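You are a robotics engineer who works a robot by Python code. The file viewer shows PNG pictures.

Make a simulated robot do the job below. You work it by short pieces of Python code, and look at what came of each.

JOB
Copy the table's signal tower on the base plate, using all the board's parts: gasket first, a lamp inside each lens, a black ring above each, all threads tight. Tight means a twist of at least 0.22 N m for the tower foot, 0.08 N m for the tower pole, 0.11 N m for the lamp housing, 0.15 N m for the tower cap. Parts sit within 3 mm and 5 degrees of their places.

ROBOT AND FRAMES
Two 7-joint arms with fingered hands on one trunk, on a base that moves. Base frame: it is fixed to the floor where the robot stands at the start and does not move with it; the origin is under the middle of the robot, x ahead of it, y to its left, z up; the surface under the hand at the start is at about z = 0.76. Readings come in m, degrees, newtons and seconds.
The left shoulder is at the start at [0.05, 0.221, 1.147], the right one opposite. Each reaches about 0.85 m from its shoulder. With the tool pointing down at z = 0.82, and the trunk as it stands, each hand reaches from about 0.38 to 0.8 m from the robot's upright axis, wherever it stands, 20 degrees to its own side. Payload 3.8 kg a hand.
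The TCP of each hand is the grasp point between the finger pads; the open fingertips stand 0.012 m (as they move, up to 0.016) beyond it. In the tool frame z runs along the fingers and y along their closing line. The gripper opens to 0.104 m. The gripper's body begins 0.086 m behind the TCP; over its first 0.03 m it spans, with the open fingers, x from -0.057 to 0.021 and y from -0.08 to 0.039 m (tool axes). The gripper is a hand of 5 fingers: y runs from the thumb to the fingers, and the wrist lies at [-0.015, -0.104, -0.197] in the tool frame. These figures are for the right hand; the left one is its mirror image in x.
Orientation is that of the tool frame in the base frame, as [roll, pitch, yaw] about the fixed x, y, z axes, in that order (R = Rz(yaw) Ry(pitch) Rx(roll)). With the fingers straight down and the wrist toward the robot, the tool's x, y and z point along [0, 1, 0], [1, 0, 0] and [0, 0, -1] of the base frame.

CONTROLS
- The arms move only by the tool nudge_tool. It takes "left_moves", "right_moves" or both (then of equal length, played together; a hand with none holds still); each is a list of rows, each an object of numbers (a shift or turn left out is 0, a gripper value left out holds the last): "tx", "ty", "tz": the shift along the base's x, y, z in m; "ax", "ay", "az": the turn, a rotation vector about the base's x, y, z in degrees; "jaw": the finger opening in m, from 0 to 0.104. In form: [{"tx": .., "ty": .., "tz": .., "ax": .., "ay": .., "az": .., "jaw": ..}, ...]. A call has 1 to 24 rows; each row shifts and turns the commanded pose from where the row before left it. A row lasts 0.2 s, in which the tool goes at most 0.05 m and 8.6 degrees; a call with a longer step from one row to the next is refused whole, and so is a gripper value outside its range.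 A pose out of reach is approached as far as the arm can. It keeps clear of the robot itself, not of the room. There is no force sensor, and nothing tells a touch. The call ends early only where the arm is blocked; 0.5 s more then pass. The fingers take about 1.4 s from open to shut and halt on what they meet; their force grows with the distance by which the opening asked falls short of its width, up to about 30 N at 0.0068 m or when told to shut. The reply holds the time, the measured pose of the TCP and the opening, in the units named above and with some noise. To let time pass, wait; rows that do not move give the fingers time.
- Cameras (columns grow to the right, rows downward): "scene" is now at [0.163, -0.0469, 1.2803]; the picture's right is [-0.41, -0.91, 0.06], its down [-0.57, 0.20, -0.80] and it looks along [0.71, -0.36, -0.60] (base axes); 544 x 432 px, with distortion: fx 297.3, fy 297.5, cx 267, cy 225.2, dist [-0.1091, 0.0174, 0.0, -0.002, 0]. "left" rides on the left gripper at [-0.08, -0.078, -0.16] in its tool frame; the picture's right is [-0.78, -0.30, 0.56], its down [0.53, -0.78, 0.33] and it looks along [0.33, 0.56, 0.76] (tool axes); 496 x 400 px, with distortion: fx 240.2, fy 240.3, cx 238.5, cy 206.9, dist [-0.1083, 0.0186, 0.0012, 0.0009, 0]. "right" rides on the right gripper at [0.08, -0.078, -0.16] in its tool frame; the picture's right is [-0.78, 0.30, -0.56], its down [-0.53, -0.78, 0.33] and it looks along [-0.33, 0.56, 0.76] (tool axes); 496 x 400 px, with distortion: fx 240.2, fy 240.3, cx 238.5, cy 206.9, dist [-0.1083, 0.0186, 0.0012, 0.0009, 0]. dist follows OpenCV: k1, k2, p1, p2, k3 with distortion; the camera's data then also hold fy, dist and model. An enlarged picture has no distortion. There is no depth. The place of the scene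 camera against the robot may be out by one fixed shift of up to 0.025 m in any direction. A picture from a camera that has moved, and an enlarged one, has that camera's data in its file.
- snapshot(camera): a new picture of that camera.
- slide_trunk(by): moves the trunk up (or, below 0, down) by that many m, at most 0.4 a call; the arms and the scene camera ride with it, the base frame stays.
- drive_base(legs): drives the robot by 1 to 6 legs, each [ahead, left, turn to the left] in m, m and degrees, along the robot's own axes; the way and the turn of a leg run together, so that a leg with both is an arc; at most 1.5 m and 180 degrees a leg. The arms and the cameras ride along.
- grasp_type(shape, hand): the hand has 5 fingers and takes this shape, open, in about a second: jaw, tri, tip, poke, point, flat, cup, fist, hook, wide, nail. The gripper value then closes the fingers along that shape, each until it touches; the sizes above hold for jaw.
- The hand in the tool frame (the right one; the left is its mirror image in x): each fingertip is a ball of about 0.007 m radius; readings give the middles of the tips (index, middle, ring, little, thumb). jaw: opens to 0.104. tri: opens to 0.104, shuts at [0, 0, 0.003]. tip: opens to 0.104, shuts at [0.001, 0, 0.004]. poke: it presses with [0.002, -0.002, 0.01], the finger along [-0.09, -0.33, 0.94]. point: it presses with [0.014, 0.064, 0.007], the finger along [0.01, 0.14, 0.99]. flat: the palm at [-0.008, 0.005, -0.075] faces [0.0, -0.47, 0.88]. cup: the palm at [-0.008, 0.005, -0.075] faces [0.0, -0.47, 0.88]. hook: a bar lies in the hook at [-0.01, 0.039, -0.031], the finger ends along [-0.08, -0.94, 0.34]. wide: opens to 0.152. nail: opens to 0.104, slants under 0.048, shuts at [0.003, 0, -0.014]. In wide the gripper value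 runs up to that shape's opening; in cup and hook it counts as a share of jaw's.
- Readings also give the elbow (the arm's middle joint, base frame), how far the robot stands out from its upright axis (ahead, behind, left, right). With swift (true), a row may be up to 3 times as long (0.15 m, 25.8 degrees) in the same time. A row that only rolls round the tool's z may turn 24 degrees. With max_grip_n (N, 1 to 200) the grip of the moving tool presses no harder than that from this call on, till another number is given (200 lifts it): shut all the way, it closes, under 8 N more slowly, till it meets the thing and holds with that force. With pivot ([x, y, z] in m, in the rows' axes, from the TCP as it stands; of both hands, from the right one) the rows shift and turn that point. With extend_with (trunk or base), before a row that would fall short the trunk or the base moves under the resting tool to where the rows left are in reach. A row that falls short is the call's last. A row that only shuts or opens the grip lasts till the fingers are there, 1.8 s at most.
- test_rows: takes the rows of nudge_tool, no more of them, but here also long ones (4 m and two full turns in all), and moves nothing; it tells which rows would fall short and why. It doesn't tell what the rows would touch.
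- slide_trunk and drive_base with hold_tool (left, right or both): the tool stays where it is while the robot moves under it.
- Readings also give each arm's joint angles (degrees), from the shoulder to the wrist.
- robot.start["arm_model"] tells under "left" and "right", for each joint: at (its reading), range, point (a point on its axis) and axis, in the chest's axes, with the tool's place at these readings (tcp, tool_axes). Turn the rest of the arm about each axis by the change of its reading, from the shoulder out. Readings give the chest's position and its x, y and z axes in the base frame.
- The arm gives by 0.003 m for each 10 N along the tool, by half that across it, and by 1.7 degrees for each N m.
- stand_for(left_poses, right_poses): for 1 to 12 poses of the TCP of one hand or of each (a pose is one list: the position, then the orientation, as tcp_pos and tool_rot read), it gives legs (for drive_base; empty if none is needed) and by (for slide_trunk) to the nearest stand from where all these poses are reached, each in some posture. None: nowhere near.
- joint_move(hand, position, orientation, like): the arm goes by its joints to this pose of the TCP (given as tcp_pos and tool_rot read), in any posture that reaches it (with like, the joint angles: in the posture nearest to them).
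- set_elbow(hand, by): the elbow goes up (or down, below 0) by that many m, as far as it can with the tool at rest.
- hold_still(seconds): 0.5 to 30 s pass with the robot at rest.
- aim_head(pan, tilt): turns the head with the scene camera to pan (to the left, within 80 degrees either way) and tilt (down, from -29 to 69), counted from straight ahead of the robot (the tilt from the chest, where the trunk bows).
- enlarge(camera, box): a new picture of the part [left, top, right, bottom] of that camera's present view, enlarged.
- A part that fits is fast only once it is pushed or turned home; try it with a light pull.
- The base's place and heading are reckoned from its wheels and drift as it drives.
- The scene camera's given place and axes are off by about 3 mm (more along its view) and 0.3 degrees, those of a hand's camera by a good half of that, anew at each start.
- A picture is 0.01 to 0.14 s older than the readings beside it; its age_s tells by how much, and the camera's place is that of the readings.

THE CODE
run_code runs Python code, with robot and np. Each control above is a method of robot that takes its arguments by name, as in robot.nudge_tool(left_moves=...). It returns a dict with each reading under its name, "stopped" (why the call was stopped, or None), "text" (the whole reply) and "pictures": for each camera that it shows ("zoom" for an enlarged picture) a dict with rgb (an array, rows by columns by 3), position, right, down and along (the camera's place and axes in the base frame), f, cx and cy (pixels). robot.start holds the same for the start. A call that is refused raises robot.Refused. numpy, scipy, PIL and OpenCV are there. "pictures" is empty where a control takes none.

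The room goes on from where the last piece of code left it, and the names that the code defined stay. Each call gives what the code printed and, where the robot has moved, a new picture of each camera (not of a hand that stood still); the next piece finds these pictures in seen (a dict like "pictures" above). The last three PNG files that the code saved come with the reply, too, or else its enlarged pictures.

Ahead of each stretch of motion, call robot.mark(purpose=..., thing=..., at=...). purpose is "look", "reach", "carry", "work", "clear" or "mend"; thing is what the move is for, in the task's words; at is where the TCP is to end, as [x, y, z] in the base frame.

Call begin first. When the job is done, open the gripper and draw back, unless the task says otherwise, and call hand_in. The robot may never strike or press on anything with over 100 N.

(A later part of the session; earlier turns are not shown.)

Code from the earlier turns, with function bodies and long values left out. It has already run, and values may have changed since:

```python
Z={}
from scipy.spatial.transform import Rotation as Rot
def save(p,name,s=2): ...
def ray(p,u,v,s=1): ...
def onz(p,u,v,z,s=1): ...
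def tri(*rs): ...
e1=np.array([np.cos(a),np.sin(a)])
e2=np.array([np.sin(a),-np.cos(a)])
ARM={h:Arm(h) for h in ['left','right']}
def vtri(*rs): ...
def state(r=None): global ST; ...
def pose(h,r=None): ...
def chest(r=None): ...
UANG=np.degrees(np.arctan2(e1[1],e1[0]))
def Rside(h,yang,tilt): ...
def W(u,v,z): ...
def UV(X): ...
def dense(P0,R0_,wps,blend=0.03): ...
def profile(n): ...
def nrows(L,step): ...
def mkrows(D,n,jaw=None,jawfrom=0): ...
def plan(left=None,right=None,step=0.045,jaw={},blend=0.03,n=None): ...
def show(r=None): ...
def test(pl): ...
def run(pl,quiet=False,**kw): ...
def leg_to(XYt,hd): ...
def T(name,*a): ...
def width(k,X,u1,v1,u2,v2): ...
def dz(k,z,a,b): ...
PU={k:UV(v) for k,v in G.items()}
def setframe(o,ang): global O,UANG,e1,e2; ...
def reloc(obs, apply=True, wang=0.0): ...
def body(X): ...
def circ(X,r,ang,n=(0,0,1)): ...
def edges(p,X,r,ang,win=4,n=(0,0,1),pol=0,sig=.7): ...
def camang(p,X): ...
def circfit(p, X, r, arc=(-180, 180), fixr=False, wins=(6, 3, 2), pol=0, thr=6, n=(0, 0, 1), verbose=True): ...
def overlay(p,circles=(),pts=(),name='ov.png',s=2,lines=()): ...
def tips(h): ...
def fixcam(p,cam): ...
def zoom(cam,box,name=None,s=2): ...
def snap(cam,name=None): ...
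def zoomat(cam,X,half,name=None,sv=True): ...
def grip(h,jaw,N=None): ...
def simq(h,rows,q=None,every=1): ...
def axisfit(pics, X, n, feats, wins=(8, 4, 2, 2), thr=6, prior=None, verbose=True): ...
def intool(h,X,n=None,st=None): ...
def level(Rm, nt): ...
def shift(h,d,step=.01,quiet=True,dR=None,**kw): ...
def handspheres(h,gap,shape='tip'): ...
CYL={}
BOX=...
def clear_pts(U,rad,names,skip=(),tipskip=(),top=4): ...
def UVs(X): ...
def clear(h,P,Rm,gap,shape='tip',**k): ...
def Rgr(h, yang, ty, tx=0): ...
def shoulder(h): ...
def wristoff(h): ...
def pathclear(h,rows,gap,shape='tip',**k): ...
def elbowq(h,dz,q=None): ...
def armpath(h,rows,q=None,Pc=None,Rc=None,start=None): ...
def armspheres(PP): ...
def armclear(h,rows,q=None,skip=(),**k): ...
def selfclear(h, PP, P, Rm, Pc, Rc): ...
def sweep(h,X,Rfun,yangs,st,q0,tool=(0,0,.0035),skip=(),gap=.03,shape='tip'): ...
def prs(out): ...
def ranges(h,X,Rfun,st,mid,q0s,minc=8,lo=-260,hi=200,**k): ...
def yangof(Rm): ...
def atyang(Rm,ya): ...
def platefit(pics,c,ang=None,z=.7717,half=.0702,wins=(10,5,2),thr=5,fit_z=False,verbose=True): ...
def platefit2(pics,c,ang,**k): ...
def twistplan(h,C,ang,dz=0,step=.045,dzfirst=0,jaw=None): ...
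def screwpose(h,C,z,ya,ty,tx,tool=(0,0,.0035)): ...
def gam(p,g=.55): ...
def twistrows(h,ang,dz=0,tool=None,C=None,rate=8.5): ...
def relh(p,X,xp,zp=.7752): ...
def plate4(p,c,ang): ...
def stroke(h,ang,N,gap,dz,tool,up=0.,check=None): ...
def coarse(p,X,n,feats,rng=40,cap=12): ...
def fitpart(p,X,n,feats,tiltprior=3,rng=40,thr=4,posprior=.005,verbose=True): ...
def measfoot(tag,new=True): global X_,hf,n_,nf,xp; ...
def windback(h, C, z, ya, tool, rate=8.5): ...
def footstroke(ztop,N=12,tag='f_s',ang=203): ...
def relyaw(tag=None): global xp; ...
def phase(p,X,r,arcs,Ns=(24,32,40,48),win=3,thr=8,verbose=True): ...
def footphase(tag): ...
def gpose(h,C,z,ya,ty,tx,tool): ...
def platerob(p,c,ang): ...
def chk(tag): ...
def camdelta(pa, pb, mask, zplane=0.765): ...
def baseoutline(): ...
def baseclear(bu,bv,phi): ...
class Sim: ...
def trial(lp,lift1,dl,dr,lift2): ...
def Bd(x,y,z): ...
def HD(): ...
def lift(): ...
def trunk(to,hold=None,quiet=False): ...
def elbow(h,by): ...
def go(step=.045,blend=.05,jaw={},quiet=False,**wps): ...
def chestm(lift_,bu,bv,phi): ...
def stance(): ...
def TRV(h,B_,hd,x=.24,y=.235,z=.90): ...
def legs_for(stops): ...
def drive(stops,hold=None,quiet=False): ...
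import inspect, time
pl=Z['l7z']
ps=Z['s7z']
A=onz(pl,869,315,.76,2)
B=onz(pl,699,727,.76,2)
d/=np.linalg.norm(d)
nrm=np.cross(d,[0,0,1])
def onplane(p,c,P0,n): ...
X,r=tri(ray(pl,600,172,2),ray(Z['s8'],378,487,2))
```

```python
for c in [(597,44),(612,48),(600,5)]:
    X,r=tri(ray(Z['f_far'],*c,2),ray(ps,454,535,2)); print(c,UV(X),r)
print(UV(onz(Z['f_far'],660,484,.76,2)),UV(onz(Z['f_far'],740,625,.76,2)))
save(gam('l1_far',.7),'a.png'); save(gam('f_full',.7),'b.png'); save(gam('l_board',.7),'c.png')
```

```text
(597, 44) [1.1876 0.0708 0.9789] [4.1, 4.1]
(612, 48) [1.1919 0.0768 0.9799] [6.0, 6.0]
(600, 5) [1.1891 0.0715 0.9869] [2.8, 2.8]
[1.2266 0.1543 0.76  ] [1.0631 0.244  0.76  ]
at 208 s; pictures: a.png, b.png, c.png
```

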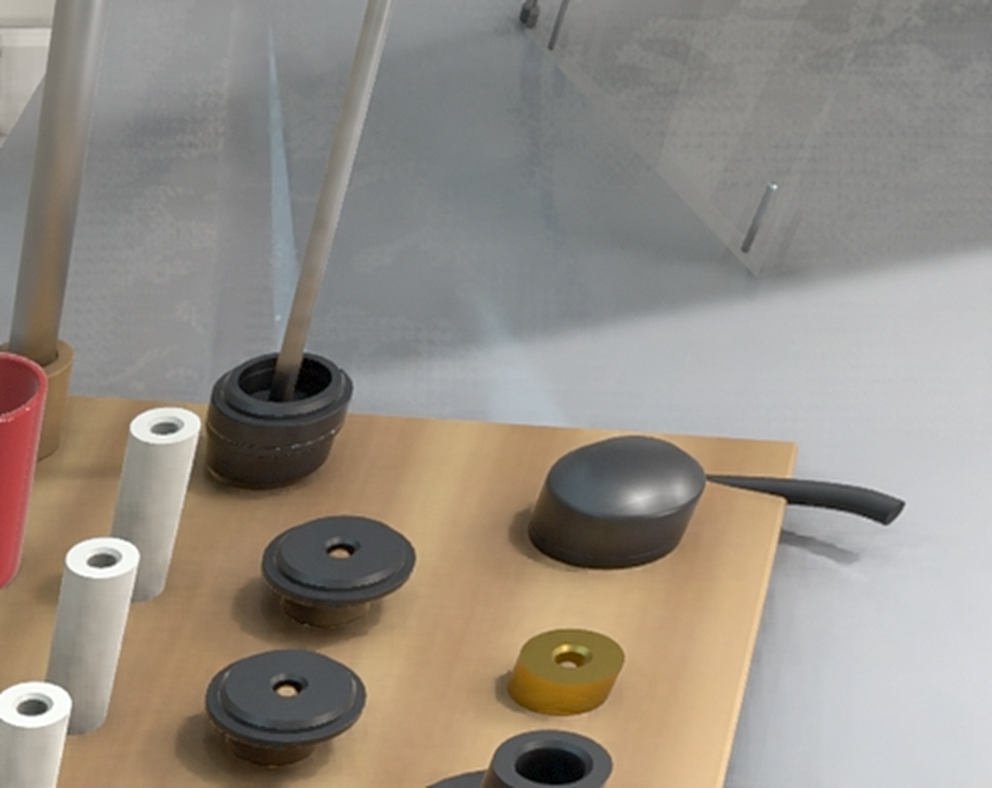

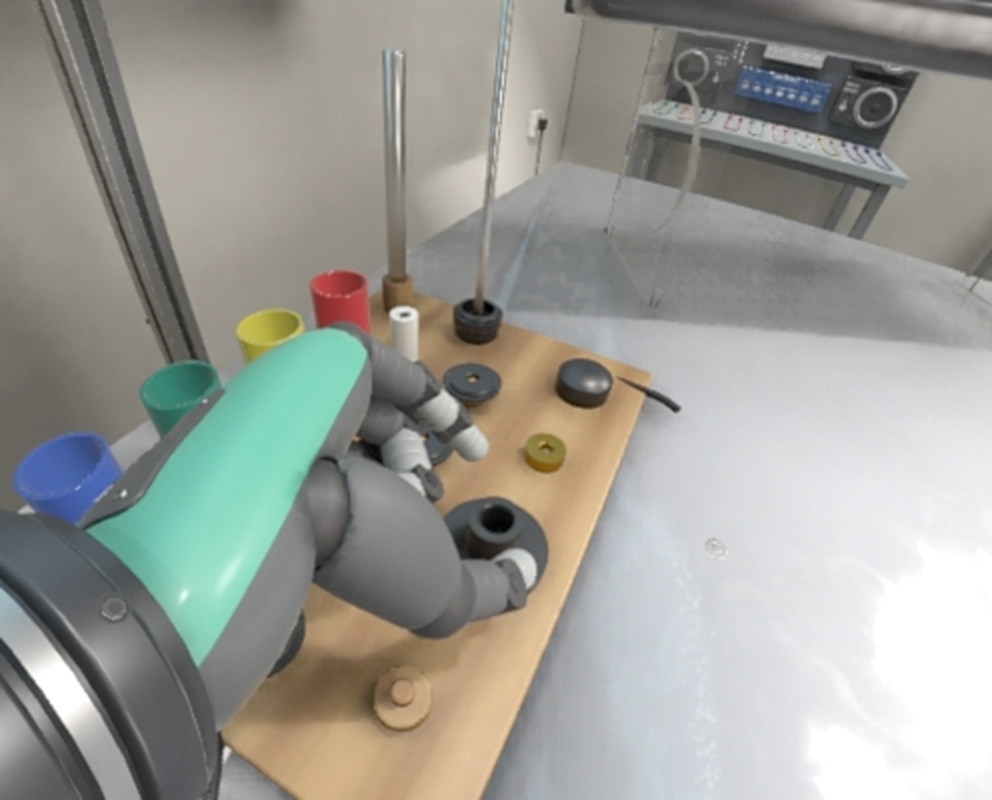

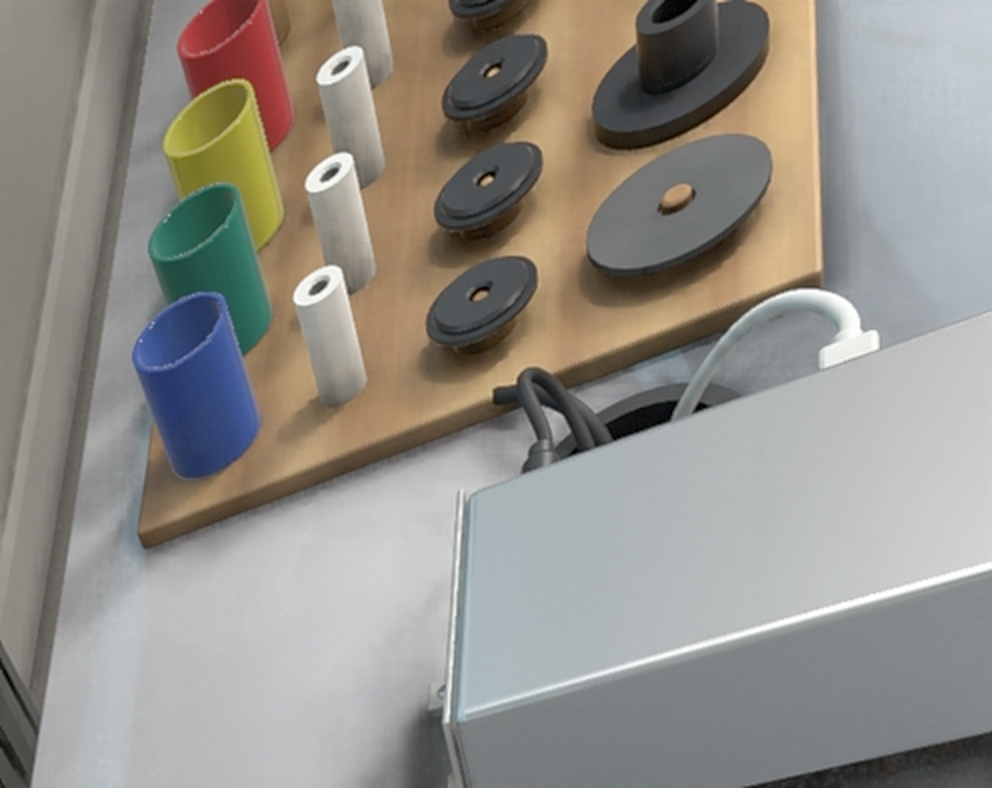

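```python
BOX.pop('dash',None)
wd=np.array([.45,.893]); wd/=np.linalg.norm(wd); dd_=np.array([wd[1],-wd[0]])
# oriented boxes: origin, range along depth (dd_), range along width (wd), z range
OBX={'dash':(np.array([1.19,.07]),(-.29,.015),(-.015,.72),(.972,1.45)),
     'acrL':(np.array([1.228,.155]),(-.195,.005),(-.008,.012),(.76,1.0)),
     'acrR':(np.array([1.44,.615]),(-.195,.005),(-.012,.012),(.76,1.0))}
def clear_pts(U,rad,names,skip=(),tipskip=(),top=4):
    out=[]; tipm=np.array([n=='tip' for n in names])
    for k,(u,v,r,z0,z1) in CYL.items():
        if k in skip: continue
        dr=np.hypot(U[:,0]-u,U[:,1]-v)-r; dz_=np.maximum(z0-U[:,2],U[:,2]-z1)
        d=np.hypot(np.maximum(dr,0),np.maximum(dz_,0))+np.minimum(np.maximum(dr,dz_),0)-rad
        if k in tipskip: d=np.where(tipm,1,d)
        i=d.argmin(); out.append((round(float(d[i])*1000,1),k,names[i]))
    L=[(k,U,np.array(b_)) for k,b_ in BOX.items()]+[(k,np.c_[(U[:,:2]-o[0])@dd_,(U[:,:2]-o[0])@wd,U[:,2]],np.array(o[1:])) for k,o in OBX.items()]
    for k,V,b_ in L:
        if k in skip: continue
        dd=np.maximum(b_[:,0]-V,V-b_[:,1]); d=np.linalg.norm(np.maximum(dd,0),axis=1)+np.minimum(dd.max(1),0)-rad
        if k in tipskip: d=np.where(tipm,1,d)
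        i=d.argmin(); out.append((round(float(d[i])*1000,1),k,names[i]))
    return sorted(out)[:top]
# feasible stances at C and their shoulder places
res={'left':[],'right':[]}
for phi in range(-220,-79,10):
  for bv in np.arange(-.06,.36,.02):
    for bu in np.arange(1.70,1.95,.005):
        if baseclear(bu,bv,phi)[0]>=15:
            Pc,Rc=chestm(-.224,bu,bv,phi); X=Pc+np.array([[.0305,0,.21],[0,0,-.08],[0,0,-.2]])@Rc.T
            X=np.vstack([X]+[Pc+Rc@ARM[h].p[1] for h in ARM])
            c=clear_pts(UVs(X),np.array([.145,.15,.14,.095,.095]),['head','chest','waist','shL','shR'],top=1)[0]
            if c[0]<10: continue
            for h in res: res[h].append((round(bu,3),round(bv,2),phi,*UV(Pc+Rc@ARM[h].p[1]).round(3),c))
            break
for h in res:
    print(h)
    for lo,hi in [(-.25,-.15),(-.15,-.1),(-.1,-.05),(-.05,0),(0,.05),(.05,.1)]:
        for r_ in sorted([r for r in res[h] if lo<=r[4]<hi],key=lambda r:r[3])[:3]: print('  ',[float(x) for x in r_[:6]],r_[6])
```

```text
left
   [1.88, 0.0, -90.0, 1.659, -0.153, 0.869] (22.3, 'wall', 'head')
   [1.885, 0.02, -80.0, 1.694, -0.169, 0.869] (46.1, 'wall', 'head')
   [1.9, 0.0, -80.0, 1.709, -0.189, 0.869] (26.1, 'wall', 'head')
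   [1.81, 0.0, -100.0, 1.566, -0.112, 0.869] (26.1, 'wall', 'head')
   [1.79, 0.04, -90.0, 1.569, -0.113, 0.869] (62.3, 'wall', 'head')
   [1.775, 0.06, -80.0, 1.584, -0.129, 0.869] (86.1, 'wall', 'head')
   [1.805, 0.02, -100.0, 1.561, -0.092, 0.869] (46.1, 'wall', 'head')
   [1.825, 0.0, -110.0, 1.565, -0.068, 0.869] (37.5, 'wall', 'head')
   [1.815, 0.04, -100.0, 1.571, -0.072, 0.869] (51.1, 'table', 'shL')
   [1.835, 0.02, -110.0, 1.575, -0.048, 0.869] (43.0, 'table', 'shL')
   [1.845, 0.04, -110.0, 1.585, -0.028, 0.869] (42.9, 'table', 'shL')
   [1.83, 0.08, -100.0, 1.586, -0.032, 0.869] (44.2, 'table', 'shL')
   [1.86, 0.04, -120.0, 1.592, 0.018, 0.869] (44.5, 'table', 'shL')
   [1.86, 0.06, -120.0, 1.592, 0.038, 0.869] (44.5, 'table', 'shL')
   [1.855, 0.08, -110.0, 1.595, 0.012, 0.869] (46.3, 'table', 'shL')
   [1.855, 0.06, -130.0, 1.587, 0.085, 0.869] (25.0, 'screen', 'head')
   [1.86, 0.08, -120.0, 1.592, 0.058, 0.869] (44.5, 'table', 'shL')
   [1.86, 0.1, -120.0, 1.592, 0.078, 0.869] (44.5, 'table', 'shL')
right
   [1.82, 0.06, -180.0, 1.667, -0.161, 0.869] (35.1, 'screen', 'head')
   [1.78, 0.08, -170.0, 1.668, -0.164, 0.869] (16.3, 'screen', 'head')
   [1.86, 0.04, -190.0, 1.671, -0.151, 0.869] (61.1, 'screen', 'head')
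   [1.755, 0.12, -180.0, 1.602, -0.101, 0.869] (33.1, 'table', 'chest')
   [1.81, 0.08, -190.0, 1.621, -0.111, 0.869] (86.8, 'table', 'chest')
   [1.88, 0.0, -210.0, 1.637, -0.115, 0.869] (111.5, 'table', 'shR')
   [1.805, 0.02, -220.0, 1.546, -0.051, 0.869] (32.2, 'table', 'shR')
   [1.79, 0.04, -210.0, 1.547, -0.075, 0.869] (43.9, 'table', 'shR')
   [1.81, 0.0, -220.0, 1.551, -0.071, 0.869] (43.1, 'table', 'shR')
   [1.815, 0.04, -220.0, 1.556, -0.031, 0.869] (29.3, 'table', 'shR')
   [1.82, 0.06, -220.0, 1.561, -0.011, 0.869] (28.0, 'table', 'shR')
   [1.805, 0.08, -210.0, 1.562, -0.035, 0.869] (33.0, 'table', 'shR')
   [1.81, 0.12, -210.0, 1.567, 0.005, 0.869] (30.5, 'table', 'shR')
   [1.83, 0.08, -220.0, 1.571, 0.009, 0.869] (32.4, 'table', 'shR')
   [1.79, 0.16, -200.0, 1.571, 0.005, 0.869] (32.4, 'table', 'shR')
   [1.79, 0.22, -200.0, 1.571, 0.065, 0.869] (32.4, 'table', 'shR')
   [1.79, 0.24, -200.0, 1.571, 0.085, 0.869] (32.4, 'table', 'shR')
   [1.765, 0.26, -190.0, 1.576, 0.069, 0.869] (26.0, 'dash', 'head')
at 208 s; pictures: none, as the robot has not moved
```

```python
print(ARM['left'].rng, ARM['right'].rng)
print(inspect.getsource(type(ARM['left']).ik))
LU=np.linalg.norm(ARM['left'].p[3]-ARM['left'].p[1]); LF=np.linalg.norm(ARM['left'].p[5]-ARM['left'].p[3]); print(LU,LF)
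def elbows(S,Wr,n=24):
    d=Wr-S; D=np.linalg.norm(d); a=d/D; x=(LU**2-LF**2+D**2)/(2*D); r=np.sqrt(max(LU**2-x**2,0)); b=np.cross(a,[0,0,1.]); b/=np.linalg.norm(b); c=np.cross(b,a)
    t=np.linspace(0,2*np.pi,n,endpoint=False); return S+a*x+r*(np.outer(np.cos(t),b)+np.outer(np.sin(t),c))
def search(h,name,z,gap,shape,sts,skip=(),tys=(30,40,50,60,70,80,90),txs=(-10,0,10),yas=range(-180,180,10),dmax=.612,top=4,tipskip=('board',),C=None,verbose=True):
    C=W(*PU[name][:2],z) if C is None else C; out=[]
    SS=[(st,(lambda a:a[0]+a[1]@ARM[h].p[1])(chestm(*st))) for st in sts]
    for ya in yas:
        for ty in tys:
            for tx in txs:
                P,Rm=gpose(h,C,z,ya,ty,tx,np.array([0,0,.0035])); Wr=P+Rm@wristoff(h)
                ok=[(st,S) for st,S in SS if np.linalg.norm(Wr-S)<=dmax]
                if not ok: continue
                ch=clear(h,P,Rm,gap,shape,skip=tuple(skip)+(name,),tipskip=tipskip,top=1)[0]
                if ch[0]<-2: continue
                for st,S in ok:
                    best=(-999,)
                    for E in elbows(S,Wr,8):
                        PP=np.zeros((7,3));PP[1]=S;PP[3]=E;PP[5]=Wr; Xa,rad,names=armspheres(PP); ca=clear_pts(UVs(Xa[1:]),rad[1:],names[1:],skip=skip,top=1)[0]
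                        if ca>best: best=ca
                    out.append((min(ch[0],best[0]),ya,ty,tx,round(float(np.linalg.norm(Wr-S)),3),st[1:],ch,best))
    out.sort(key=lambda o:-o[0])
    if verbose:
        print(h,name,len(out))
        for o in out[:top]: print('   ',o)
    return out
SL=[(-.224,1.81,0.02,-100),(-.224,1.835,.02,-110),(-.224,1.86,.04,-120)]
SR=[(-.224,1.79,.04,-210),(-.224,1.805,.08,-210),(-.224,1.79,.16,-200),(-.224,1.755,.20,-180)]
t0=time.time()
for h,sts in (('left',SL),('right',SR)):
    search(h,'pole',.925,.035,'tri',sts,txs=(0,))
    search(h,'housing',.786,.055,'tri',sts,skip=('pole','rod'),txs=(0,))
    search(h,'brass',.779,.04,'tip',sts,skip=('pole','rod','housing'),txs=(0,))
    search(h,'cap',.783,.055,'tri',sts,skip=('pole','rod','housing'),txs=(0,))
print(time.time()-t0)
```

```text
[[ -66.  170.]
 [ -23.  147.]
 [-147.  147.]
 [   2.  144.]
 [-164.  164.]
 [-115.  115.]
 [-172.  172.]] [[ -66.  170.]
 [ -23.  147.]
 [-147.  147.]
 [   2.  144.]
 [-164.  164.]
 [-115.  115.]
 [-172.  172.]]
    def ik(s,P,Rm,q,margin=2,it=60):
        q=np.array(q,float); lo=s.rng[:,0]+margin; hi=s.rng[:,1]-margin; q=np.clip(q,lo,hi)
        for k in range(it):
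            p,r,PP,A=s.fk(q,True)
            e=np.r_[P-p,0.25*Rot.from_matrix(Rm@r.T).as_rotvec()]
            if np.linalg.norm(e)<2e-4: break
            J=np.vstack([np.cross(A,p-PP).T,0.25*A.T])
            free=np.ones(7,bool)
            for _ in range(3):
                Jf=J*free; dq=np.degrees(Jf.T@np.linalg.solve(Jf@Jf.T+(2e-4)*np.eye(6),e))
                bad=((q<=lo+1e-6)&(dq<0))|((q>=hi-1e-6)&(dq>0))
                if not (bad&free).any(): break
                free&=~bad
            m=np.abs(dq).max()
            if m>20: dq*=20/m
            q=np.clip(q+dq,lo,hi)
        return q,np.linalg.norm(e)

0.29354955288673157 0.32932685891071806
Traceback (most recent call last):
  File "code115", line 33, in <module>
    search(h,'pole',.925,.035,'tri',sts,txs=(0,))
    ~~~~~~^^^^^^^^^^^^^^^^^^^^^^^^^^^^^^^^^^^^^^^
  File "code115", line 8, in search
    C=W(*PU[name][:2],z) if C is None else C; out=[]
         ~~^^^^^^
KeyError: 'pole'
at 208 s; pictures: none, as the robot has not moved
```

```python
PU['pole']=PU['poletop'].copy()
t0=time.time()
for h,sts in (('left',SL),('right',SR)):
    search(h,'pole',.925,.035,'tri',sts,txs=(0,))
    search(h,'housing',.786,.055,'tri',sts,skip=('pole','rod'),txs=(0,))
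    search(h,'brass',.781,.04,'tip',sts,skip=('pole','rod','housing'),txs=(0,))
    search(h,'cap',.783,.055,'tri',sts,skip=('pole','rod','housing'),txs=(0,))
print(time.time()-t0)
```

```text
left pole 125
    (39.3, -60, 90, 0, 0.534, (1.81, 0.02, -100), (39.3, 'rod', 'tip'), (69.3, 'postB', 'wr'))
    (39.3, -60, 90, 0, 0.547, (1.835, 0.02, -110), (39.3, 'rod', 'tip'), (69.3, 'postB', 'wr'))
    (39.3, -60, 90, 0, 0.577, (1.86, 0.04, -120), (39.3, 'rod', 'tip'), (69.3, 'postB', 'wr'))
    (38.5, -60, 80, 0, 0.538, (1.81, 0.02, -100), (38.5, 'rod', 'tip'), (69.0, 'postB', 'wr'))
left housing 58
    (12.6, -100, 30, 0, 0.55, (1.81, 0.02, -100), (12.6, 'polesock', 'thumb'), (12.8, 'dash', 'wr'))
    (12.6, -100, 30, 0, 0.549, (1.835, 0.02, -110), (12.6, 'polesock', 'thumb'), (12.8, 'dash', 'wr'))
    (12.6, -100, 30, 0, 0.558, (1.86, 0.04, -120), (12.6, 'polesock', 'thumb'), (12.8, 'dash', 'wr'))
    (9.2, -100, 40, 0, 0.523, (1.81, 0.02, -100), (10.7, 'board', 'middle'), (9.2, 'dash', 'wr'))
left brass 0
left cap 17
    (7.7, -70, 40, 0, 0.611, (1.835, 0.02, -110), (7.7, 'board', 'middle'), (25.5, 'dash', 'wr'))
    (4.5, -80, 40, 0, 0.596, (1.81, 0.02, -100), (7.8, 'board', 'middle'), (4.5, 'dash', 'wr'))
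    (4.5, -80, 40, 0, 0.592, (1.835, 0.02, -110), (7.8, 'board', 'middle'), (4.5, 'dash', 'wr'))
    (4.5, -80, 40, 0, 0.596, (1.86, 0.04, -120), (7.8, 'board', 'middle'), (4.5, 'dash', 'wr'))
right pole 176
    (59.7, -180, 50, 0, 0.558, (1.79, 0.04, -210), (59.7, 'rod', 'tip'), (62.5, 'screen', 'wr'))
    (59.7, -180, 50, 0, 0.575, (1.805, 0.08, -210), (59.7, 'rod', 'tip'), (62.5, 'screen', 'wr'))
    (59.7, -180, 50, 0, 0.589, (1.79, 0.16, -200), (59.7, 'rod', 'tip'), (62.5, 'screen', 'wr'))
    (59.0, 170, 70, 0, 0.511, (1.79, 0.04, -210), (59.0, 'rod', 'tip'), (89.9, 'table', 'upper'))
right housing 0
right brass 0
right cap 0
3.3357605934143066
at 208 s; pictures: none, as the robot has not moved
```

```python
resB={'left':[],'right':[]}
for phi in range(-150,-29,10):
    for bv in np.arange(1.1,1.45,.005):
        if baseclear(.85,bv,phi)[0]>=15:
            Pc,Rc=chestm(-.224,.85,bv,phi)
            print(phi,round(bv,3),[UV(Pc+Rc@ARM[h].p[1]).round(3).tolist() for h in ('left','right')]); break
t0=time.time()
SR2=SR+[(-.224,1.81,.12,-210),(-.224,1.79,.20,-200)]; SL2=SL+[(-.224,1.855,.08,-110),(-.224,1.86,.06,-120)]
for h,sts in (('left',SL2),('right',SR2)):
    for nm,z,gap,sh in [('brass',.781,.035,'tip'),('cap',.783,.05,'tip'),('ring4',.784,.05,'tip'),('ring3',.784,.05,'tip'),('lamp4',.805,.03,'tip'),('red',.812,.05,'tip'),('yellow',.812,.05,'tip'),('lamp3',.805,.03,'tip')]:
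        sk=('pole','rod','housing')+(('red',) if nm in('yellow','lamp3') else ())+(('lamp4','brass') if nm not in('brass',) else ())+(('ring4',) if nm=='ring3' else ())
        search(h,nm,z,gap,sh,sts,skip=sk,txs=(0,),tys=(20,30,35,40,45,50,55,60,70),yas=range(-180,180,5),dmax=.618,top=2)
print(time.time()-t0)
```

```text
-150 1.305 [[0.607, 1.42, 0.869], [0.828, 1.037, 0.869]]
-140 1.3 [[0.591, 1.371, 0.869], [0.875, 1.033, 0.869]]
-130 1.285 [[0.582, 1.31, 0.869], [0.921, 1.026, 0.869]]
-120 1.265 [[0.582, 1.243, 0.869], [0.965, 1.022, 0.869]]
-110 1.235 [[0.59, 1.167, 0.869], [1.005, 1.016, 0.869]]
-100 1.21 [[0.606, 1.098, 0.869], [1.041, 1.021, 0.869]]
-90 1.2 [[0.629, 1.047, 0.869], [1.071, 1.047, 0.869]]
-80 1.21 [[0.659, 1.021, 0.869], [1.094, 1.098, 0.869]]
-70 1.235 [[0.694, 1.016, 0.869], [1.11, 1.167, 0.869]]
-60 1.265 [[0.735, 1.022, 0.869], [1.118, 1.243, 0.869]]
-50 1.285 [[0.779, 1.026, 0.869], [1.117, 1.31, 0.869]]
-40 1.3 [[0.825, 1.032, 0.869], [1.109, 1.371, 0.869]]
-30 1.305 [[0.872, 1.037, 0.869], [1.093, 1.42, 0.869]]
left brass 0
left cap 96
    (12.3, -75, 40, 0, 0.604, (1.81, 0.02, -100), (12.3, 'board', 'little'), (14.6, 'dash', 'wr'))
    (12.3, -75, 40, 0, 0.601, (1.835, 0.02, -110), (12.3, 'board', 'little'), (14.6, 'dash', 'wr'))
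left ring4 93
    (5.1, -85, 35, 0, 0.616, (1.81, 0.02, -100), (5.1, 'cap', 'index'), (50.1, 'dash', 'wr'))
    (5.1, -85, 35, 0, 0.616, (1.835, 0.02, -110), (5.1, 'cap', 'index'), (47.1, 'table', 'elbow'))
left ring3 0
left lamp4 287
    (7.1, -130, 55, 0, 0.57, (1.81, 0.02, -100), (7.1, 'ring4', 'ring'), (9.2, 'dash', 'wr'))
    (7.1, -130, 55, 0, 0.561, (1.835, 0.02, -110), (7.1, 'ring4', 'ring'), (9.2, 'dash', 'wr'))
left red 410
    (26.7, -115, 30, 0, 0.593, (1.81, 0.02, -100), (26.7, 'polesock', 'little'), (61.0, 'dash', 'wr'))
    (26.7, -115, 30, 0, 0.595, (1.835, 0.02, -110), (26.7, 'polesock', 'little'), (61.0, 'dash', 'wr'))
left yellow 33
    (2.7, -80, 60, 0, 0.618, (1.81, 0.02, -100), (2.7, 'lamp3', 'tip'), (47.4, 'postB', 'wr'))
    (1.7, -85, 55, 0, 0.617, (1.81, 0.02, -100), (1.7, 'lamp3', 'tip'), (62.4, 'postB', 'wr'))
left lamp3 52
    (6.1, -120, 50, 0, 0.615, (1.835, 0.02, -110), (6.1, 'yellow', 'tip'), (10.7, 'dash', 'wr'))
    (6.1, -120, 50, 0, 0.616, (1.86, 0.06, -120), (6.1, 'yellow', 'tip'), (10.7, 'dash', 'wr'))
right brass 0
right cap 5
    (2.7, 90, 45, 0, 0.609, (1.79, 0.2, -200), (6.4, 'board', 'little'), (2.7, 'dash', 'wr'))
    (1.7, 85, 50, 0, 0.614, (1.79, 0.2, -200), (1.7, 'board', 'little'), (16.5, 'dash', 'wr'))
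right ring4 3
    (1.0, -175, 30, 0, 0.617, (1.79, 0.04, -210), (1.0, 'dash', 'cam'), (59.8, 'dash', 'fore'))
    (-19.8, 85, 50, 0, 0.614, (1.79, 0.2, -200), (-0.8, 'cap', 'thumb'), (-19.8, 'acrL', 'fore'))
right ring3 0
right lamp4 0
right red 581
    (19.2, 130, 45, 0, 0.536, (1.79, 0.04, -210), (19.2, 'yellow', 'tip'), (23.9, 'dash', 'wr'))
    (19.2, 130, 45, 0, 0.543, (1.805, 0.08, -210), (19.2, 'yellow', 'tip'), (23.9, 'dash', 'wr'))
right yellow 311
    (18.2, 135, 35, 0, 0.616, (1.79, 0.04, -210), (18.2, 'green', 'tip'), (52.7, 'dash', 'wr'))
    (18.2, 135, 40, 0, 0.603, (1.79, 0.04, -210), (18.2, 'green', 'tip'), (57.9, 'dash', 'wr'))
right lamp3 0
17.78080129623413
at 208 s; pictures: none, as the robot has not moved
```

```python
PIN=np.array([0,0,.0035])
def heldcyl(Rm,z0,z1,r,n=8,tool=PIN):
    nt=Rm.T@[0,0,1.]; return (np.array([tool+nt*t for t in np.linspace(z0,z1,n)]),np.full(n,r))
def waz(h,Rm): w=Rm@wristoff(h); return np.degrees(np.arctan2(w[:2]@e2,w[:2]@e1))
def Raz(h,az,ty,tx=0):
    # grasp whose wrist lies at table azimuth az (clockwise from +u) from the pinch
    R0_=Rgr(h,UANG,ty,tx); return Rot.from_euler('z',waz(h,R0_)-az,degrees=True).as_matrix()@R0_
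def PP_(X,Rm,tool=PIN): return (np.array(X)-Rm@tool,Rm)
print(yangof(pose('left')[1]),waz('left',pose('left')[1]),stance())
for lf,st,az,ty in [(.1,(1.86,.12,-90),-30,45),(.1,(1.86,.10,-100),-30,45),(.05,(1.86,.10,-100),-30,45),(.1,(1.86,.08,-95),-35,50),(.05,(1.86,.08,-95),-35,50),(.0,(1.86,.08,-95),-35,50)]:
    Rg=Raz('left',az,ty); print('--',lf,st,az,ty,yangof(Rg).round())
    s=Sim(gap=.04,skip=('pole',)); s.trunk('tr',lf,hold=()); s.drive('d1',1.90,.45,-90).drive('d2',*st); s.rep(3)
    s.arms('in',left=[PP_(W(1.30,-.05,.90),Raz('left',-5,ty)),PP_(W(1.05,-.01,.935),Raz('left',-20,ty)),PP_(W(.9126,.0685,.935),Rg)]); s.rep(5)
```

```text
135.04956272752008 95.08307754666431 (0.2, np.float64(1.9619938206615073), np.float64(1.0750477439601989), np.float64(-84.60663412336325))
-- 0.1 (1.86, 0.12, -90) -30 45 -95.0
  err 0.0000 [(17.9, 'self', 'l', '', 'tr'), (21.1, 'self', 'r', '', 'tr'), (45.0, 'audio2', 'r', 'elbow', 'tr')]
   left [-60.   1.   2. 133. -20. -23.  77.] el uv [1.64 0.34 1.09] body [-0.22  0.22]
   right [-60.  11.  -0. 133. -32. -27.  98.] el uv [2.14 0.34 1.1 ] body [-0.22 -0.28]
  err 0.0001 [(-101.4, 'self', 'l', '', 'in'), (0.1, 'dash', 'l', 'fore', 'in'), (13.6, 'screen', 'l', 'cam', 'in'), (18.2, 'rod', 'l', 'index', 'in'), (21.1, 'self', 'r', '', 'in')]
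   left [ 11.  53.  64.  37. -39. -63. 130.] el uv [1.39 0.06 1.1 ] body [0.06 0.47]
   right [-60.  11.  -0. 133. -32. -27.  98.] el uv [2.14 0.34 1.1 ] body [-0.22 -0.28]
-- 0.1 (1.86, 0.1, -100) -30 45 -95.0
  err 0.0000 [(17.9, 'self', 'l', '', 'tr'), (21.1, 'self', 'r', '', 'tr'), (38.4, 'cab', '', 'base', 'd2')]
   left [-60.   1.   2. 133. -20. -23.  77.] el uv [1.68 0.36 1.09] body [-0.22  0.22]
   right [-60.  11.  -0. 133. -32. -27.  98.] el uv [2.17 0.27 1.1 ] body [-0.22 -0.28]
  err 0.0002 [(-109.1, 'self', 'l', '', 'in'), (1.1, 'dash', 'l', 'fore', 'in'), (13.6, 'screen', 'l', 'cam', 'in'), (18.2, 'rod', 'l', 'index', 'in'), (21.1, 'self', 'r', '', 'in')]
   left [ 31.  48.  51.  34. -49. -62. 130.] el uv [1.39 0.06 1.11] body [0.12 0.46]
   right [-60.  11.  -0. 133. -32. -27.  98.] el uv [2.17 0.27 1.1 ] body [-0.22 -0.28]
-- 0.05 (1.86, 0.1, -100) -30 45 -95.0
  err 0.0001 [(17.9, 'self', 'l', '', 'tr'), (21.1, 'self', 'r', '', 'tr'), (29.5, 'table', 'l', 'little', 'd2')]
   left [-60.  -0.   2. 134. -20. -21.  78.] el uv [1.68 0.35 1.05] body [-0.22  0.22]
   right [-61.  10.   0. 134. -34. -25.  98.] el uv [2.16 0.26 1.06] body [-0.21 -0.27]
  err 0.0033 [(-108.0, 'self', 'l', '', 'in'), (4.0, 'dash', 'l', 'fore', 'in'), (13.6, 'screen', 'l', 'cam', 'in'), (18.2, 'rod', 'l', 'index', 'in'), (21.1, 'self', 'r', '', 'in')]
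   left [ 30.  47.  55.  48. -45. -68. 120.] el uv [1.39 0.05 1.04] body [0.13 0.45]
   right [-61.  10.   0. 134. -34. -25.  98.] el uv [2.16 0.26 1.06] body [-0.21 -0.27]
-- 0.1 (1.86, 0.08, -95) -35 50 -88.0
  err 0.0000 [(17.9, 'self', 'l', '', 'tr'), (21.1, 'self', 'r', '', 'tr'), (45.0, 'audio2', 'r', 'elbow', 'tr')]
   left [-60.   1.   2. 133. -20. -23.  77.] el uv [1.66 0.32 1.09] body [-0.22  0.22]
   right [-60.  11.  -0. 133. -32. -27.  98.] el uv [2.15 0.27 1.1 ] body [-0.22 -0.28]
  err 0.0001 [(-102.6, 'self', 'l', '', 'in'), (10.9, 'dash', 'l', 'palm', 'in'), (19.7, 'screen', 'l', 'cam', 'in'), (21.1, 'self', 'r', '', 'in'), (23.3, 'rod', 'l', 'index', 'in')]
   left [ 19.  52.  55.  34. -45. -64. 141.] el uv [1.39 0.04 1.1 ] body [0.08 0.47]
   right [-60.  11.  -0. 133. -32. -27.  98.] el uv [2.15 0.27 1.1 ] body [-0.22 -0.28]
-- 0.05 (1.86, 0.08, -95) -35 50 -88.0
  err 0.0001 [(17.9, 'self', 'l', '', 'tr'), (21.1, 'self', 'r', '', 'tr'), (44.4, 'table', 'l', 'little', 'd2')]
   left [-60.  -0.   2. 134. -20. -21.  78.] el uv [1.66 0.32 1.05] body [-0.22  0.22]
   right [-61.  10.   0. 134. -34. -25.  98.] el uv [2.15 0.27 1.06] body [-0.21 -0.27]
  err 0.0070 [(-102.7, 'self', 'l', '', 'in'), (10.9, 'dash', 'l', 'palm', 'in'), (19.7, 'screen', 'l', 'cam', 'in'), (21.1, 'self', 'r', '', 'in'), (23.3, 'rod', 'l', 'index', 'in')]
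   left [ 16.  51.  61.  47. -41. -70. 131.] el uv [1.39 0.04 1.04] body [0.08 0.46]
   right [-61.  10.   0. 134. -34. -25.  98.] el uv [2.15 0.27 1.06] body [-0.21 -0.27]
-- 0.0 (1.86, 0.08, -95) -35 50 -88.0
  err 0.0001 [(17.9, 'self', 'l', '', 'tr'), (21.1, 'self', 'r', '', 'tr'), (36.7, 'table', 'l', 'palm', 'd2')]
   left [-60.  -1.   3. 135. -21. -19.  78.] el uv [1.66 0.31 1.01] body [-0.21  0.22]
   right [-61.   8.   1. 135. -35. -22.  99.] el uv [2.14 0.27 1.02] body [-0.21 -0.26]
  err 0.0430 [(-107.5, 'self', 'l', '', 'in'), (10.8, 'dash', 'l', 'palm', 'in'), (19.7, 'screen', 'l', 'cam', 'in'), (21.1, 'self', 'r', '', 'in'), (23.3, 'rod', 'l', 'index', 'in')]
   left [ 25.  49.  68.  55. -48. -71. 120.] el uv [1.39 0.01 0.99] body [0.11 0.46]
   right [-61.   8.   1. 135. -35. -22.  99.] el uv [2.14 0.27 1.02] body [-0.21 -0.26]
at 208 s; pictures: none, as the robot has not moved
```

```python
import copy
for lf,st in [(.1,(1.86,.10,-92)),(.05,(1.86,.10,-92)),(.1,(1.85,.07,-90))]:
  s0=Sim(gap=.04,skip=('pole',)); s0.trunk('tr',lf,hold=('left','right')); s0.drive('d1',1.90,.45,-90).drive('d2',*st); print('=====',lf,st); s0.rep(3)
  for az,ty in [(-35,50),(-40,50)]:
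    Rg=Raz('left',az,ty); print('--',az,ty,yangof(Rg).round())
    s=copy.deepcopy(s0)
    s.arms('in',left=[PP_(W(1.42,-.17,.86),Raz('left',50,ty)),PP_(W(1.22,-.13,.87),Raz('left',0,ty)),PP_(W(1.02,-.04,.90),Raz('left',-25,ty)),PP_(W(.9126,.0685,.915),Rg)]); s.rep(6)
```

```text
===== 0.1 (1.86, 0.1, -92)
  err 0.0391 [(14.5, 'self', 'r', '', 'tr'), (17.9, 'self', 'l', '', 'tr'), (22.5, 'audio2', 'r', 'elbow', 'tr')]
   left [-66.  -3.   4. 144. -11. -23.  68.] el uv [1.66 0.34 1.12] body [-0.24  0.21]
   right [-66.  -4.   5. 144.  -6. -22.  63.] el uv [2.07 0.33 1.12] body [-0.24 -0.2 ]
-- -35 50 -88.0
  err 0.0002 [(-106.2, 'self', 'l', '', 'in'), (14.5, 'self', 'r', '', 'in'), (22.7, 'dash', 'l', 'fore', 'in'), (23.3, 'rod', 'l', 'index', 'in'), (47.2, 'screen', 'l', 'cam', 'in'), (64.2, 'cab', '', 'base', 'in')]
   left [ 25.  54.  66.  22. -62. -58. 146.] el uv [1.38 0.03 1.12] body [0.09 0.47]
   right [-66.  -4.   5. 144.  -6. -22.  63.] el uv [2.07 0.33 1.12] body [-0.24 -0.2 ]
-- -40 50 -83.0
  err 0.0083 [(-106.2, 'self', 'l', '', 'in'), (14.5, 'self', 'r', '', 'in'), (25.5, 'rod', 'l', 'index', 'in'), (27.2, 'dash', 'l', 'fore', 'in'), (41.6, 'screen', 'l', 'elbow', 'in'), (64.2, 'cab', '', 'base', 'in')]
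   left [ 27.  59.  52.  14. -53. -62. 153.] el uv [1.37 0.02 1.14] body [0.09 0.48]
   right [-66.  -4.   5. 144.  -6. -22.  63.] el uv [2.07 0.33 1.12] body [-0.24 -0.2 ]
===== 0.05 (1.86, 0.1, -92)
  err 0.0839 [(-40.3, 'self', 'l', '', 'tr'), (-37.5, 'self', 'r', '', 'tr'), (43.2, 'audio2', 'r', 'elbow', 'tr')]
   left [-66. -23.  11. 144.  54. -20.  -4.] el uv [1.76 0.31 1.09] body [-0.21  0.11]
   right [-66. -23.  13. 144.  59. -20.  -7.] el uv [1.98 0.31 1.09] body [-0.21 -0.11]
-- -35 50 -88.0
  err 0.0020 [(-105.9, 'self', 'l', '', 'in'), (-37.5, 'self', 'r', '', 'in'), (23.3, 'rod', 'l', 'index', 'in'), (27.5, 'dash', 'l', 'fore', 'in'), (47.2, 'screen', 'l', 'cam', 'in'), (64.2, 'cab', '', 'base', 'in')]
   left [ 23.  49.  71.  42. -55. -64. 131.] el uv [1.4  0.02 1.04] body [0.1  0.46]
   right [-66. -23.  13. 144.  59. -20.  -7.] el uv [1.98 0.31 1.09] body [-0.21 -0.11]
-- -40 50 -83.0
  err 0.0020 [(-105.9, 'self', 'l', '', 'in'), (-37.5, 'self', 'r', '', 'in'), (25.7, 'rod', 'l', 'index', 'in'), (35.2, 'dash', 'l', 'fore', 'in'), (46.5, 'screen', 'l', 'cam', 'in'), (64.2, 'cab', '', 'base', 'in')]
   left [ 28.  54.  67.  32. -59. -67. 139.] el uv [1.38 0.01 1.07] body [0.1  0.47]
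   right [-66. -23.  13. 144.  59. -20.  -7.] el uv [1.98 0.31 1.09] body [-0.21 -0.11]
===== 0.1 (1.85, 0.07, -90)
  err 0.0391 [(14.5, 'self', 'r', '', 'tr'), (17.9, 'self', 'l', '', 'tr'), (22.5, 'audio2', 'r', 'elbow', 'tr')]
   left [-66.  -3.   4. 144. -11. -23.  68.] el uv [1.64 0.31 1.12] body [-0.24  0.21]
   right [-66.  -4.   5. 144.  -6. -22.  63.] el uv [2.05 0.31 1.12] body [-0.24 -0.2 ]
-- -35 50 -88.0
  err 0.0001 [(-102.4, 'self', 'l', '', 'in'), (14.5, 'self', 'r', '', 'in'), (23.3, 'rod', 'l', 'index', 'in'), (27.8, 'dash', 'l', 'fore', 'in'), (47.2, 'screen', 'l', 'cam', 'in'), (65.5, 'cab', '', 'base', 'in')]
   left [ 10.  48.  73.  39. -50. -61. 138.] el uv [1.39 0.02 1.08] body [0.05 0.46]
   right [-66.  -4.   5. 144.  -6. -22.  63.] el uv [2.05 0.31 1.12] body [-0.24 -0.2 ]
-- -40 50 -83.0
  err 0.0002 [(-102.4, 'self', 'l', '', 'in'), (14.5, 'self', 'r', '', 'in'), (25.7, 'rod', 'l', 'index', 'in'), (37.5, 'screen', 'l', 'elbow', 'in'), (37.8, 'dash', 'l', 'fore', 'in'), (65.5, 'cab', '', 'base', 'in')]
   left [ 14.  54.  69.  28. -54. -63. 146.] el uv [1.38 0.01 1.11] body [0.06 0.47]
   right [-66.  -4.   5. 144.  -6. -22.  63.] el uv [2.05 0.31 1.12] body [-0.24 -0.2 ]
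at 208 s; pictures: none, as the robot has not moved
```

```python
def trace(s,h,wps,every=4,blend=.05):
    pp,RR,cs=dense(*s.pose(h),wps,blend); n=int(cs[-1]/.02)+2
    for i in range(1,n+1):
        j=min(np.searchsorted(cs,cs[-1]*i/n),len(cs)-1); s.track(h,pp[j],RR[j].as_matrix())
        if i%every==0 or i==n:
            Pc,Rc=chestm(*s.st); p,r,PP,_=ARM[h].fk(s.q[h],True); 
            print(i,UV(pp[j]).round(2),'az',round(waz(h,RR[j].as_matrix())),s.q[h].round(0),'el',PP[3].round(2),'wr',PP[5].round(2),selfclear(h,Pc+PP@Rc.T,Pc+Rc@p,Rc@r,Pc,Rc))
s0=Sim(gap=.04,skip=('pole',)); s0.trunk('tr',.1); s0.drive('d1',1.90,.45,-90).drive('d2',1.85,.07,-90)
ty=50;Rg=Raz('left',-35,ty)
trace(copy.deepcopy(s0),'left',[PP_(W(1.42,-.17,.86),Raz('left',50,ty)),PP_(W(1.22,-.13,.87),Raz('left',0,ty)),PP_(W(1.02,-.04,.90),Raz('left',-25,ty)),PP_(W(.9126,.0685,.915),Rg)])
```

```text
4 [ 1.56 -0.17  0.82] az 79 [-60.  -8.   9. 134. -20. -20.  82.] el [-0.2   0.18 -0.17] wr [ 0.1   0.25 -0.29] 0.7
8 [ 1.51 -0.17  0.83] az 68 [-58. -16.  16. 135. -20. -20.  87.] el [-0.18  0.15 -0.18] wr [ 0.1   0.27 -0.29] -21.8
12 [ 1.46 -0.17  0.85] az 57 [-52. -23.  23. 135. -20. -22.  91.] el [-0.16  0.12 -0.19] wr [ 0.11  0.29 -0.28] -42.5
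16 [ 1.4  -0.16  0.86] az 46 [-45. -23.  28. 134. -28. -30. 105.] el [-0.13  0.12 -0.21] wr [ 0.13  0.31 -0.27] -53.2
20 [ 1.35 -0.15  0.87] az 33 [-35. -23.  35. 131. -34. -40. 111.] el [-0.1   0.12 -0.24] wr [ 0.15  0.34 -0.27] -89.5
24 [ 1.3  -0.14  0.87] az 19 [-23. -21.  42. 127. -40. -49. 115.] el [-0.05  0.13 -0.27] wr [ 0.18  0.37 -0.26] -93.8
28 [ 1.25 -0.13  0.87] az 6 [-12. -16.  48. 120. -46. -58. 119.] el [ 0.    0.16 -0.28] wr [ 0.21  0.41 -0.26] -66.3
32 [ 1.18 -0.11  0.88] az -5 [ -3.  -7.  55. 110. -47. -65. 122.] el [ 0.04  0.21 -0.29] wr [ 0.23  0.48 -0.25] -17.5
36 [ 1.11 -0.08  0.89] az -14 [  2.   4.  61.  99. -47. -68. 123.] el [ 0.07  0.27 -0.29] wr [ 0.22  0.55 -0.24] 40.1
40 [ 1.04 -0.05  0.9 ] az -23 [  8.  17.  65.  83. -48. -70. 126.] el [ 0.09  0.33 -0.27] wr [ 0.22  0.63 -0.23] 103.9
44 [0.98 0.   0.91] az -29 [  9.  29.  70.  68. -49. -68. 129.] el [ 0.09  0.39 -0.24] wr [ 0.19  0.7  -0.22] 157.8
48 [0.93 0.06 0.92] az -34 [  9.  43.  73.  47. -50. -63. 135.] el [ 0.08  0.44 -0.19] wr [ 0.15  0.76 -0.22] 213.4
49 [0.92 0.07 0.92] az -35 [ 10.  48.  73.  39. -50. -61. 138.] el [ 0.08  0.46 -0.17] wr [ 0.14  0.78 -0.22] 229.0
at 208 s; pictures: none, as the robot has not moved
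```

```python
def elclear(PP):
    E=PP[3]; dd=np.abs(E-[0,0,-.15])-[.12,.16,.22]; return np.linalg.norm(np.maximum(dd,0))+min(dd.max(),0)-.068
def _track(s,h,P,Rm):
    Pc,Rc=chestm(*s.st); A_=ARM[h]; p0,r0=Rc.T@(P-Pc),Rc.T@Rm; q,e=A_.ik(p0,r0,s.q[h],margin=0)
    for k in range(25):
        p,r_,PP,AA=A_.fk(q,True); c=elclear(PP)
        if c>.0: break
        J=np.vstack([np.cross(AA,p-PP).T,AA.T]); nv=np.linalg.svd(J)[2][-1]; g=elclear(A_.fk(q+nv*.5,True)[2])-c
        q,e=A_.ik(p0,r0,q+nv*np.sign(g)*1.0,margin=0)
    s.q[h]=q; s.err=max(s.err,e)
Sim.track=_track
s0=Sim(gap=.04,skip=('pole',)); s0.trunk('tr',.1); s0.drive('d1',1.90,.45,-90).drive('d2',1.85,.07,-92); s0.rep(4)
WL=[PP_(W(1.42,-.19,.86),Raz('left',50,ty)),PP_(W(1.22,-.14,.87),Raz('left',0,ty)),PP_(W(1.02,-.04,.90),Raz('left',-25,ty)),PP_(W(.9126,.0685,.915),Rg)]
trace(copy.deepcopy(s0),'left',WL)
s=copy.deepcopy(s0); s.arms('in',left=WL); s.rep(6)
```

```text
err 0.0000 [(17.9, 'self', 'l', '', 'tr'), (21.1, 'self', 'r', '', 'tr'), (45.0, 'audio2', 'r', 'elbow', 'tr'), (55.5, 'cab', '', 'base', 'd2')]
   left [-60.   1.   2. 133. -20. -23.  77.] el uv [1.63 0.3  1.09] body [-0.22  0.22]
   right [-60.  11.  -0. 133. -32. -27.  98.] el uv [2.13 0.28 1.1 ] body [-0.22 -0.28]
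4 [ 1.56 -0.17  0.82] az 77 [-58.  -8.   9. 134. -20. -22.  82.] el [-0.19  0.19 -0.18] wr [ 0.11  0.25 -0.29] 2.5
8 [ 1.5  -0.18  0.84] az 66 [-56.  -8.  13. 134. -30. -26. 101.] el [-0.18  0.19 -0.19] wr [ 0.12  0.27 -0.28] 0.1
12 [ 1.45 -0.18  0.85] az 55 [-52.  -5.  16. 134. -37. -35. 119.] el [-0.17  0.21 -0.2 ] wr [ 0.14  0.29 -0.27] 0.4
16 [ 1.39 -0.18  0.86] az 43 [-47.  -2.  19. 132. -39. -46. 129.] el [-0.15  0.22 -0.22] wr [ 0.16  0.31 -0.27] 2.0
20 [ 1.34 -0.17  0.87] az 30 [-40.  -0.  23. 129. -39. -57. 133.] el [-0.13  0.23 -0.24] wr [ 0.18  0.34 -0.26] 2.8
24 [ 1.29 -0.15  0.87] az 16 [-31.  -0.  28. 124. -39. -66. 134.] el [-0.09  0.23 -0.26] wr [ 0.21  0.37 -0.26] 6.7
28 [ 1.23 -0.14  0.87] az 3 [-20.   3.  34. 115. -40. -75. 135.] el [-0.04  0.25 -0.28] wr [ 0.24  0.42 -0.26] 22.9
32 [ 1.16 -0.11  0.88] az -7 [-14.   9.  42. 107. -38. -78. 135.] el [-0.01  0.28 -0.28] wr [ 0.25  0.49 -0.25] 56.6
36 [ 1.1  -0.08  0.89] az -16 [ -8.  17.  48.  95. -36. -79. 135.] el [ 0.02  0.33 -0.27] wr [ 0.25  0.56 -0.24] 98.4
40 [ 1.03 -0.04  0.9 ] az -24 [ -2.  27.  53.  79. -36. -78. 137.] el [ 0.05  0.38 -0.25] wr [ 0.24  0.64 -0.23] 147.1
44 [0.97 0.01 0.91] az -30 [ -0.  37.  58.  63. -35. -73. 139.] el [ 0.05  0.42 -0.22] wr [ 0.2   0.71 -0.22] 187.1
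48 [0.92 0.07 0.92] az -35 [  4.  51.  58.  38. -35. -65. 143.] el [ 0.07  0.46 -0.16] wr [ 0.17  0.77 -0.21] 234.7
  err 0.0002 [(-4.1, 'self', 'l', '', 'in'), (15.7, 'dash', 'l', 'fore', 'in'), (21.1, 'self', 'r', '', 'in'), (23.3, 'rod', 'l', 'index', 'in'), (47.2, 'screen', 'l', 'cam', 'in'), (61.2, 'cab', '', 'base', 'in')]
   left [  4.  51.  58.  38. -35. -65. 143.] el uv [1.39 0.04 1.09] body [0.04 0.46]
   right [-60.  11.  -0. 133. -32. -27.  98.] el uv [2.13 0.28 1.1 ] body [-0.22 -0.28]
at 208 s; pictures: none, as the robot has not moved
```

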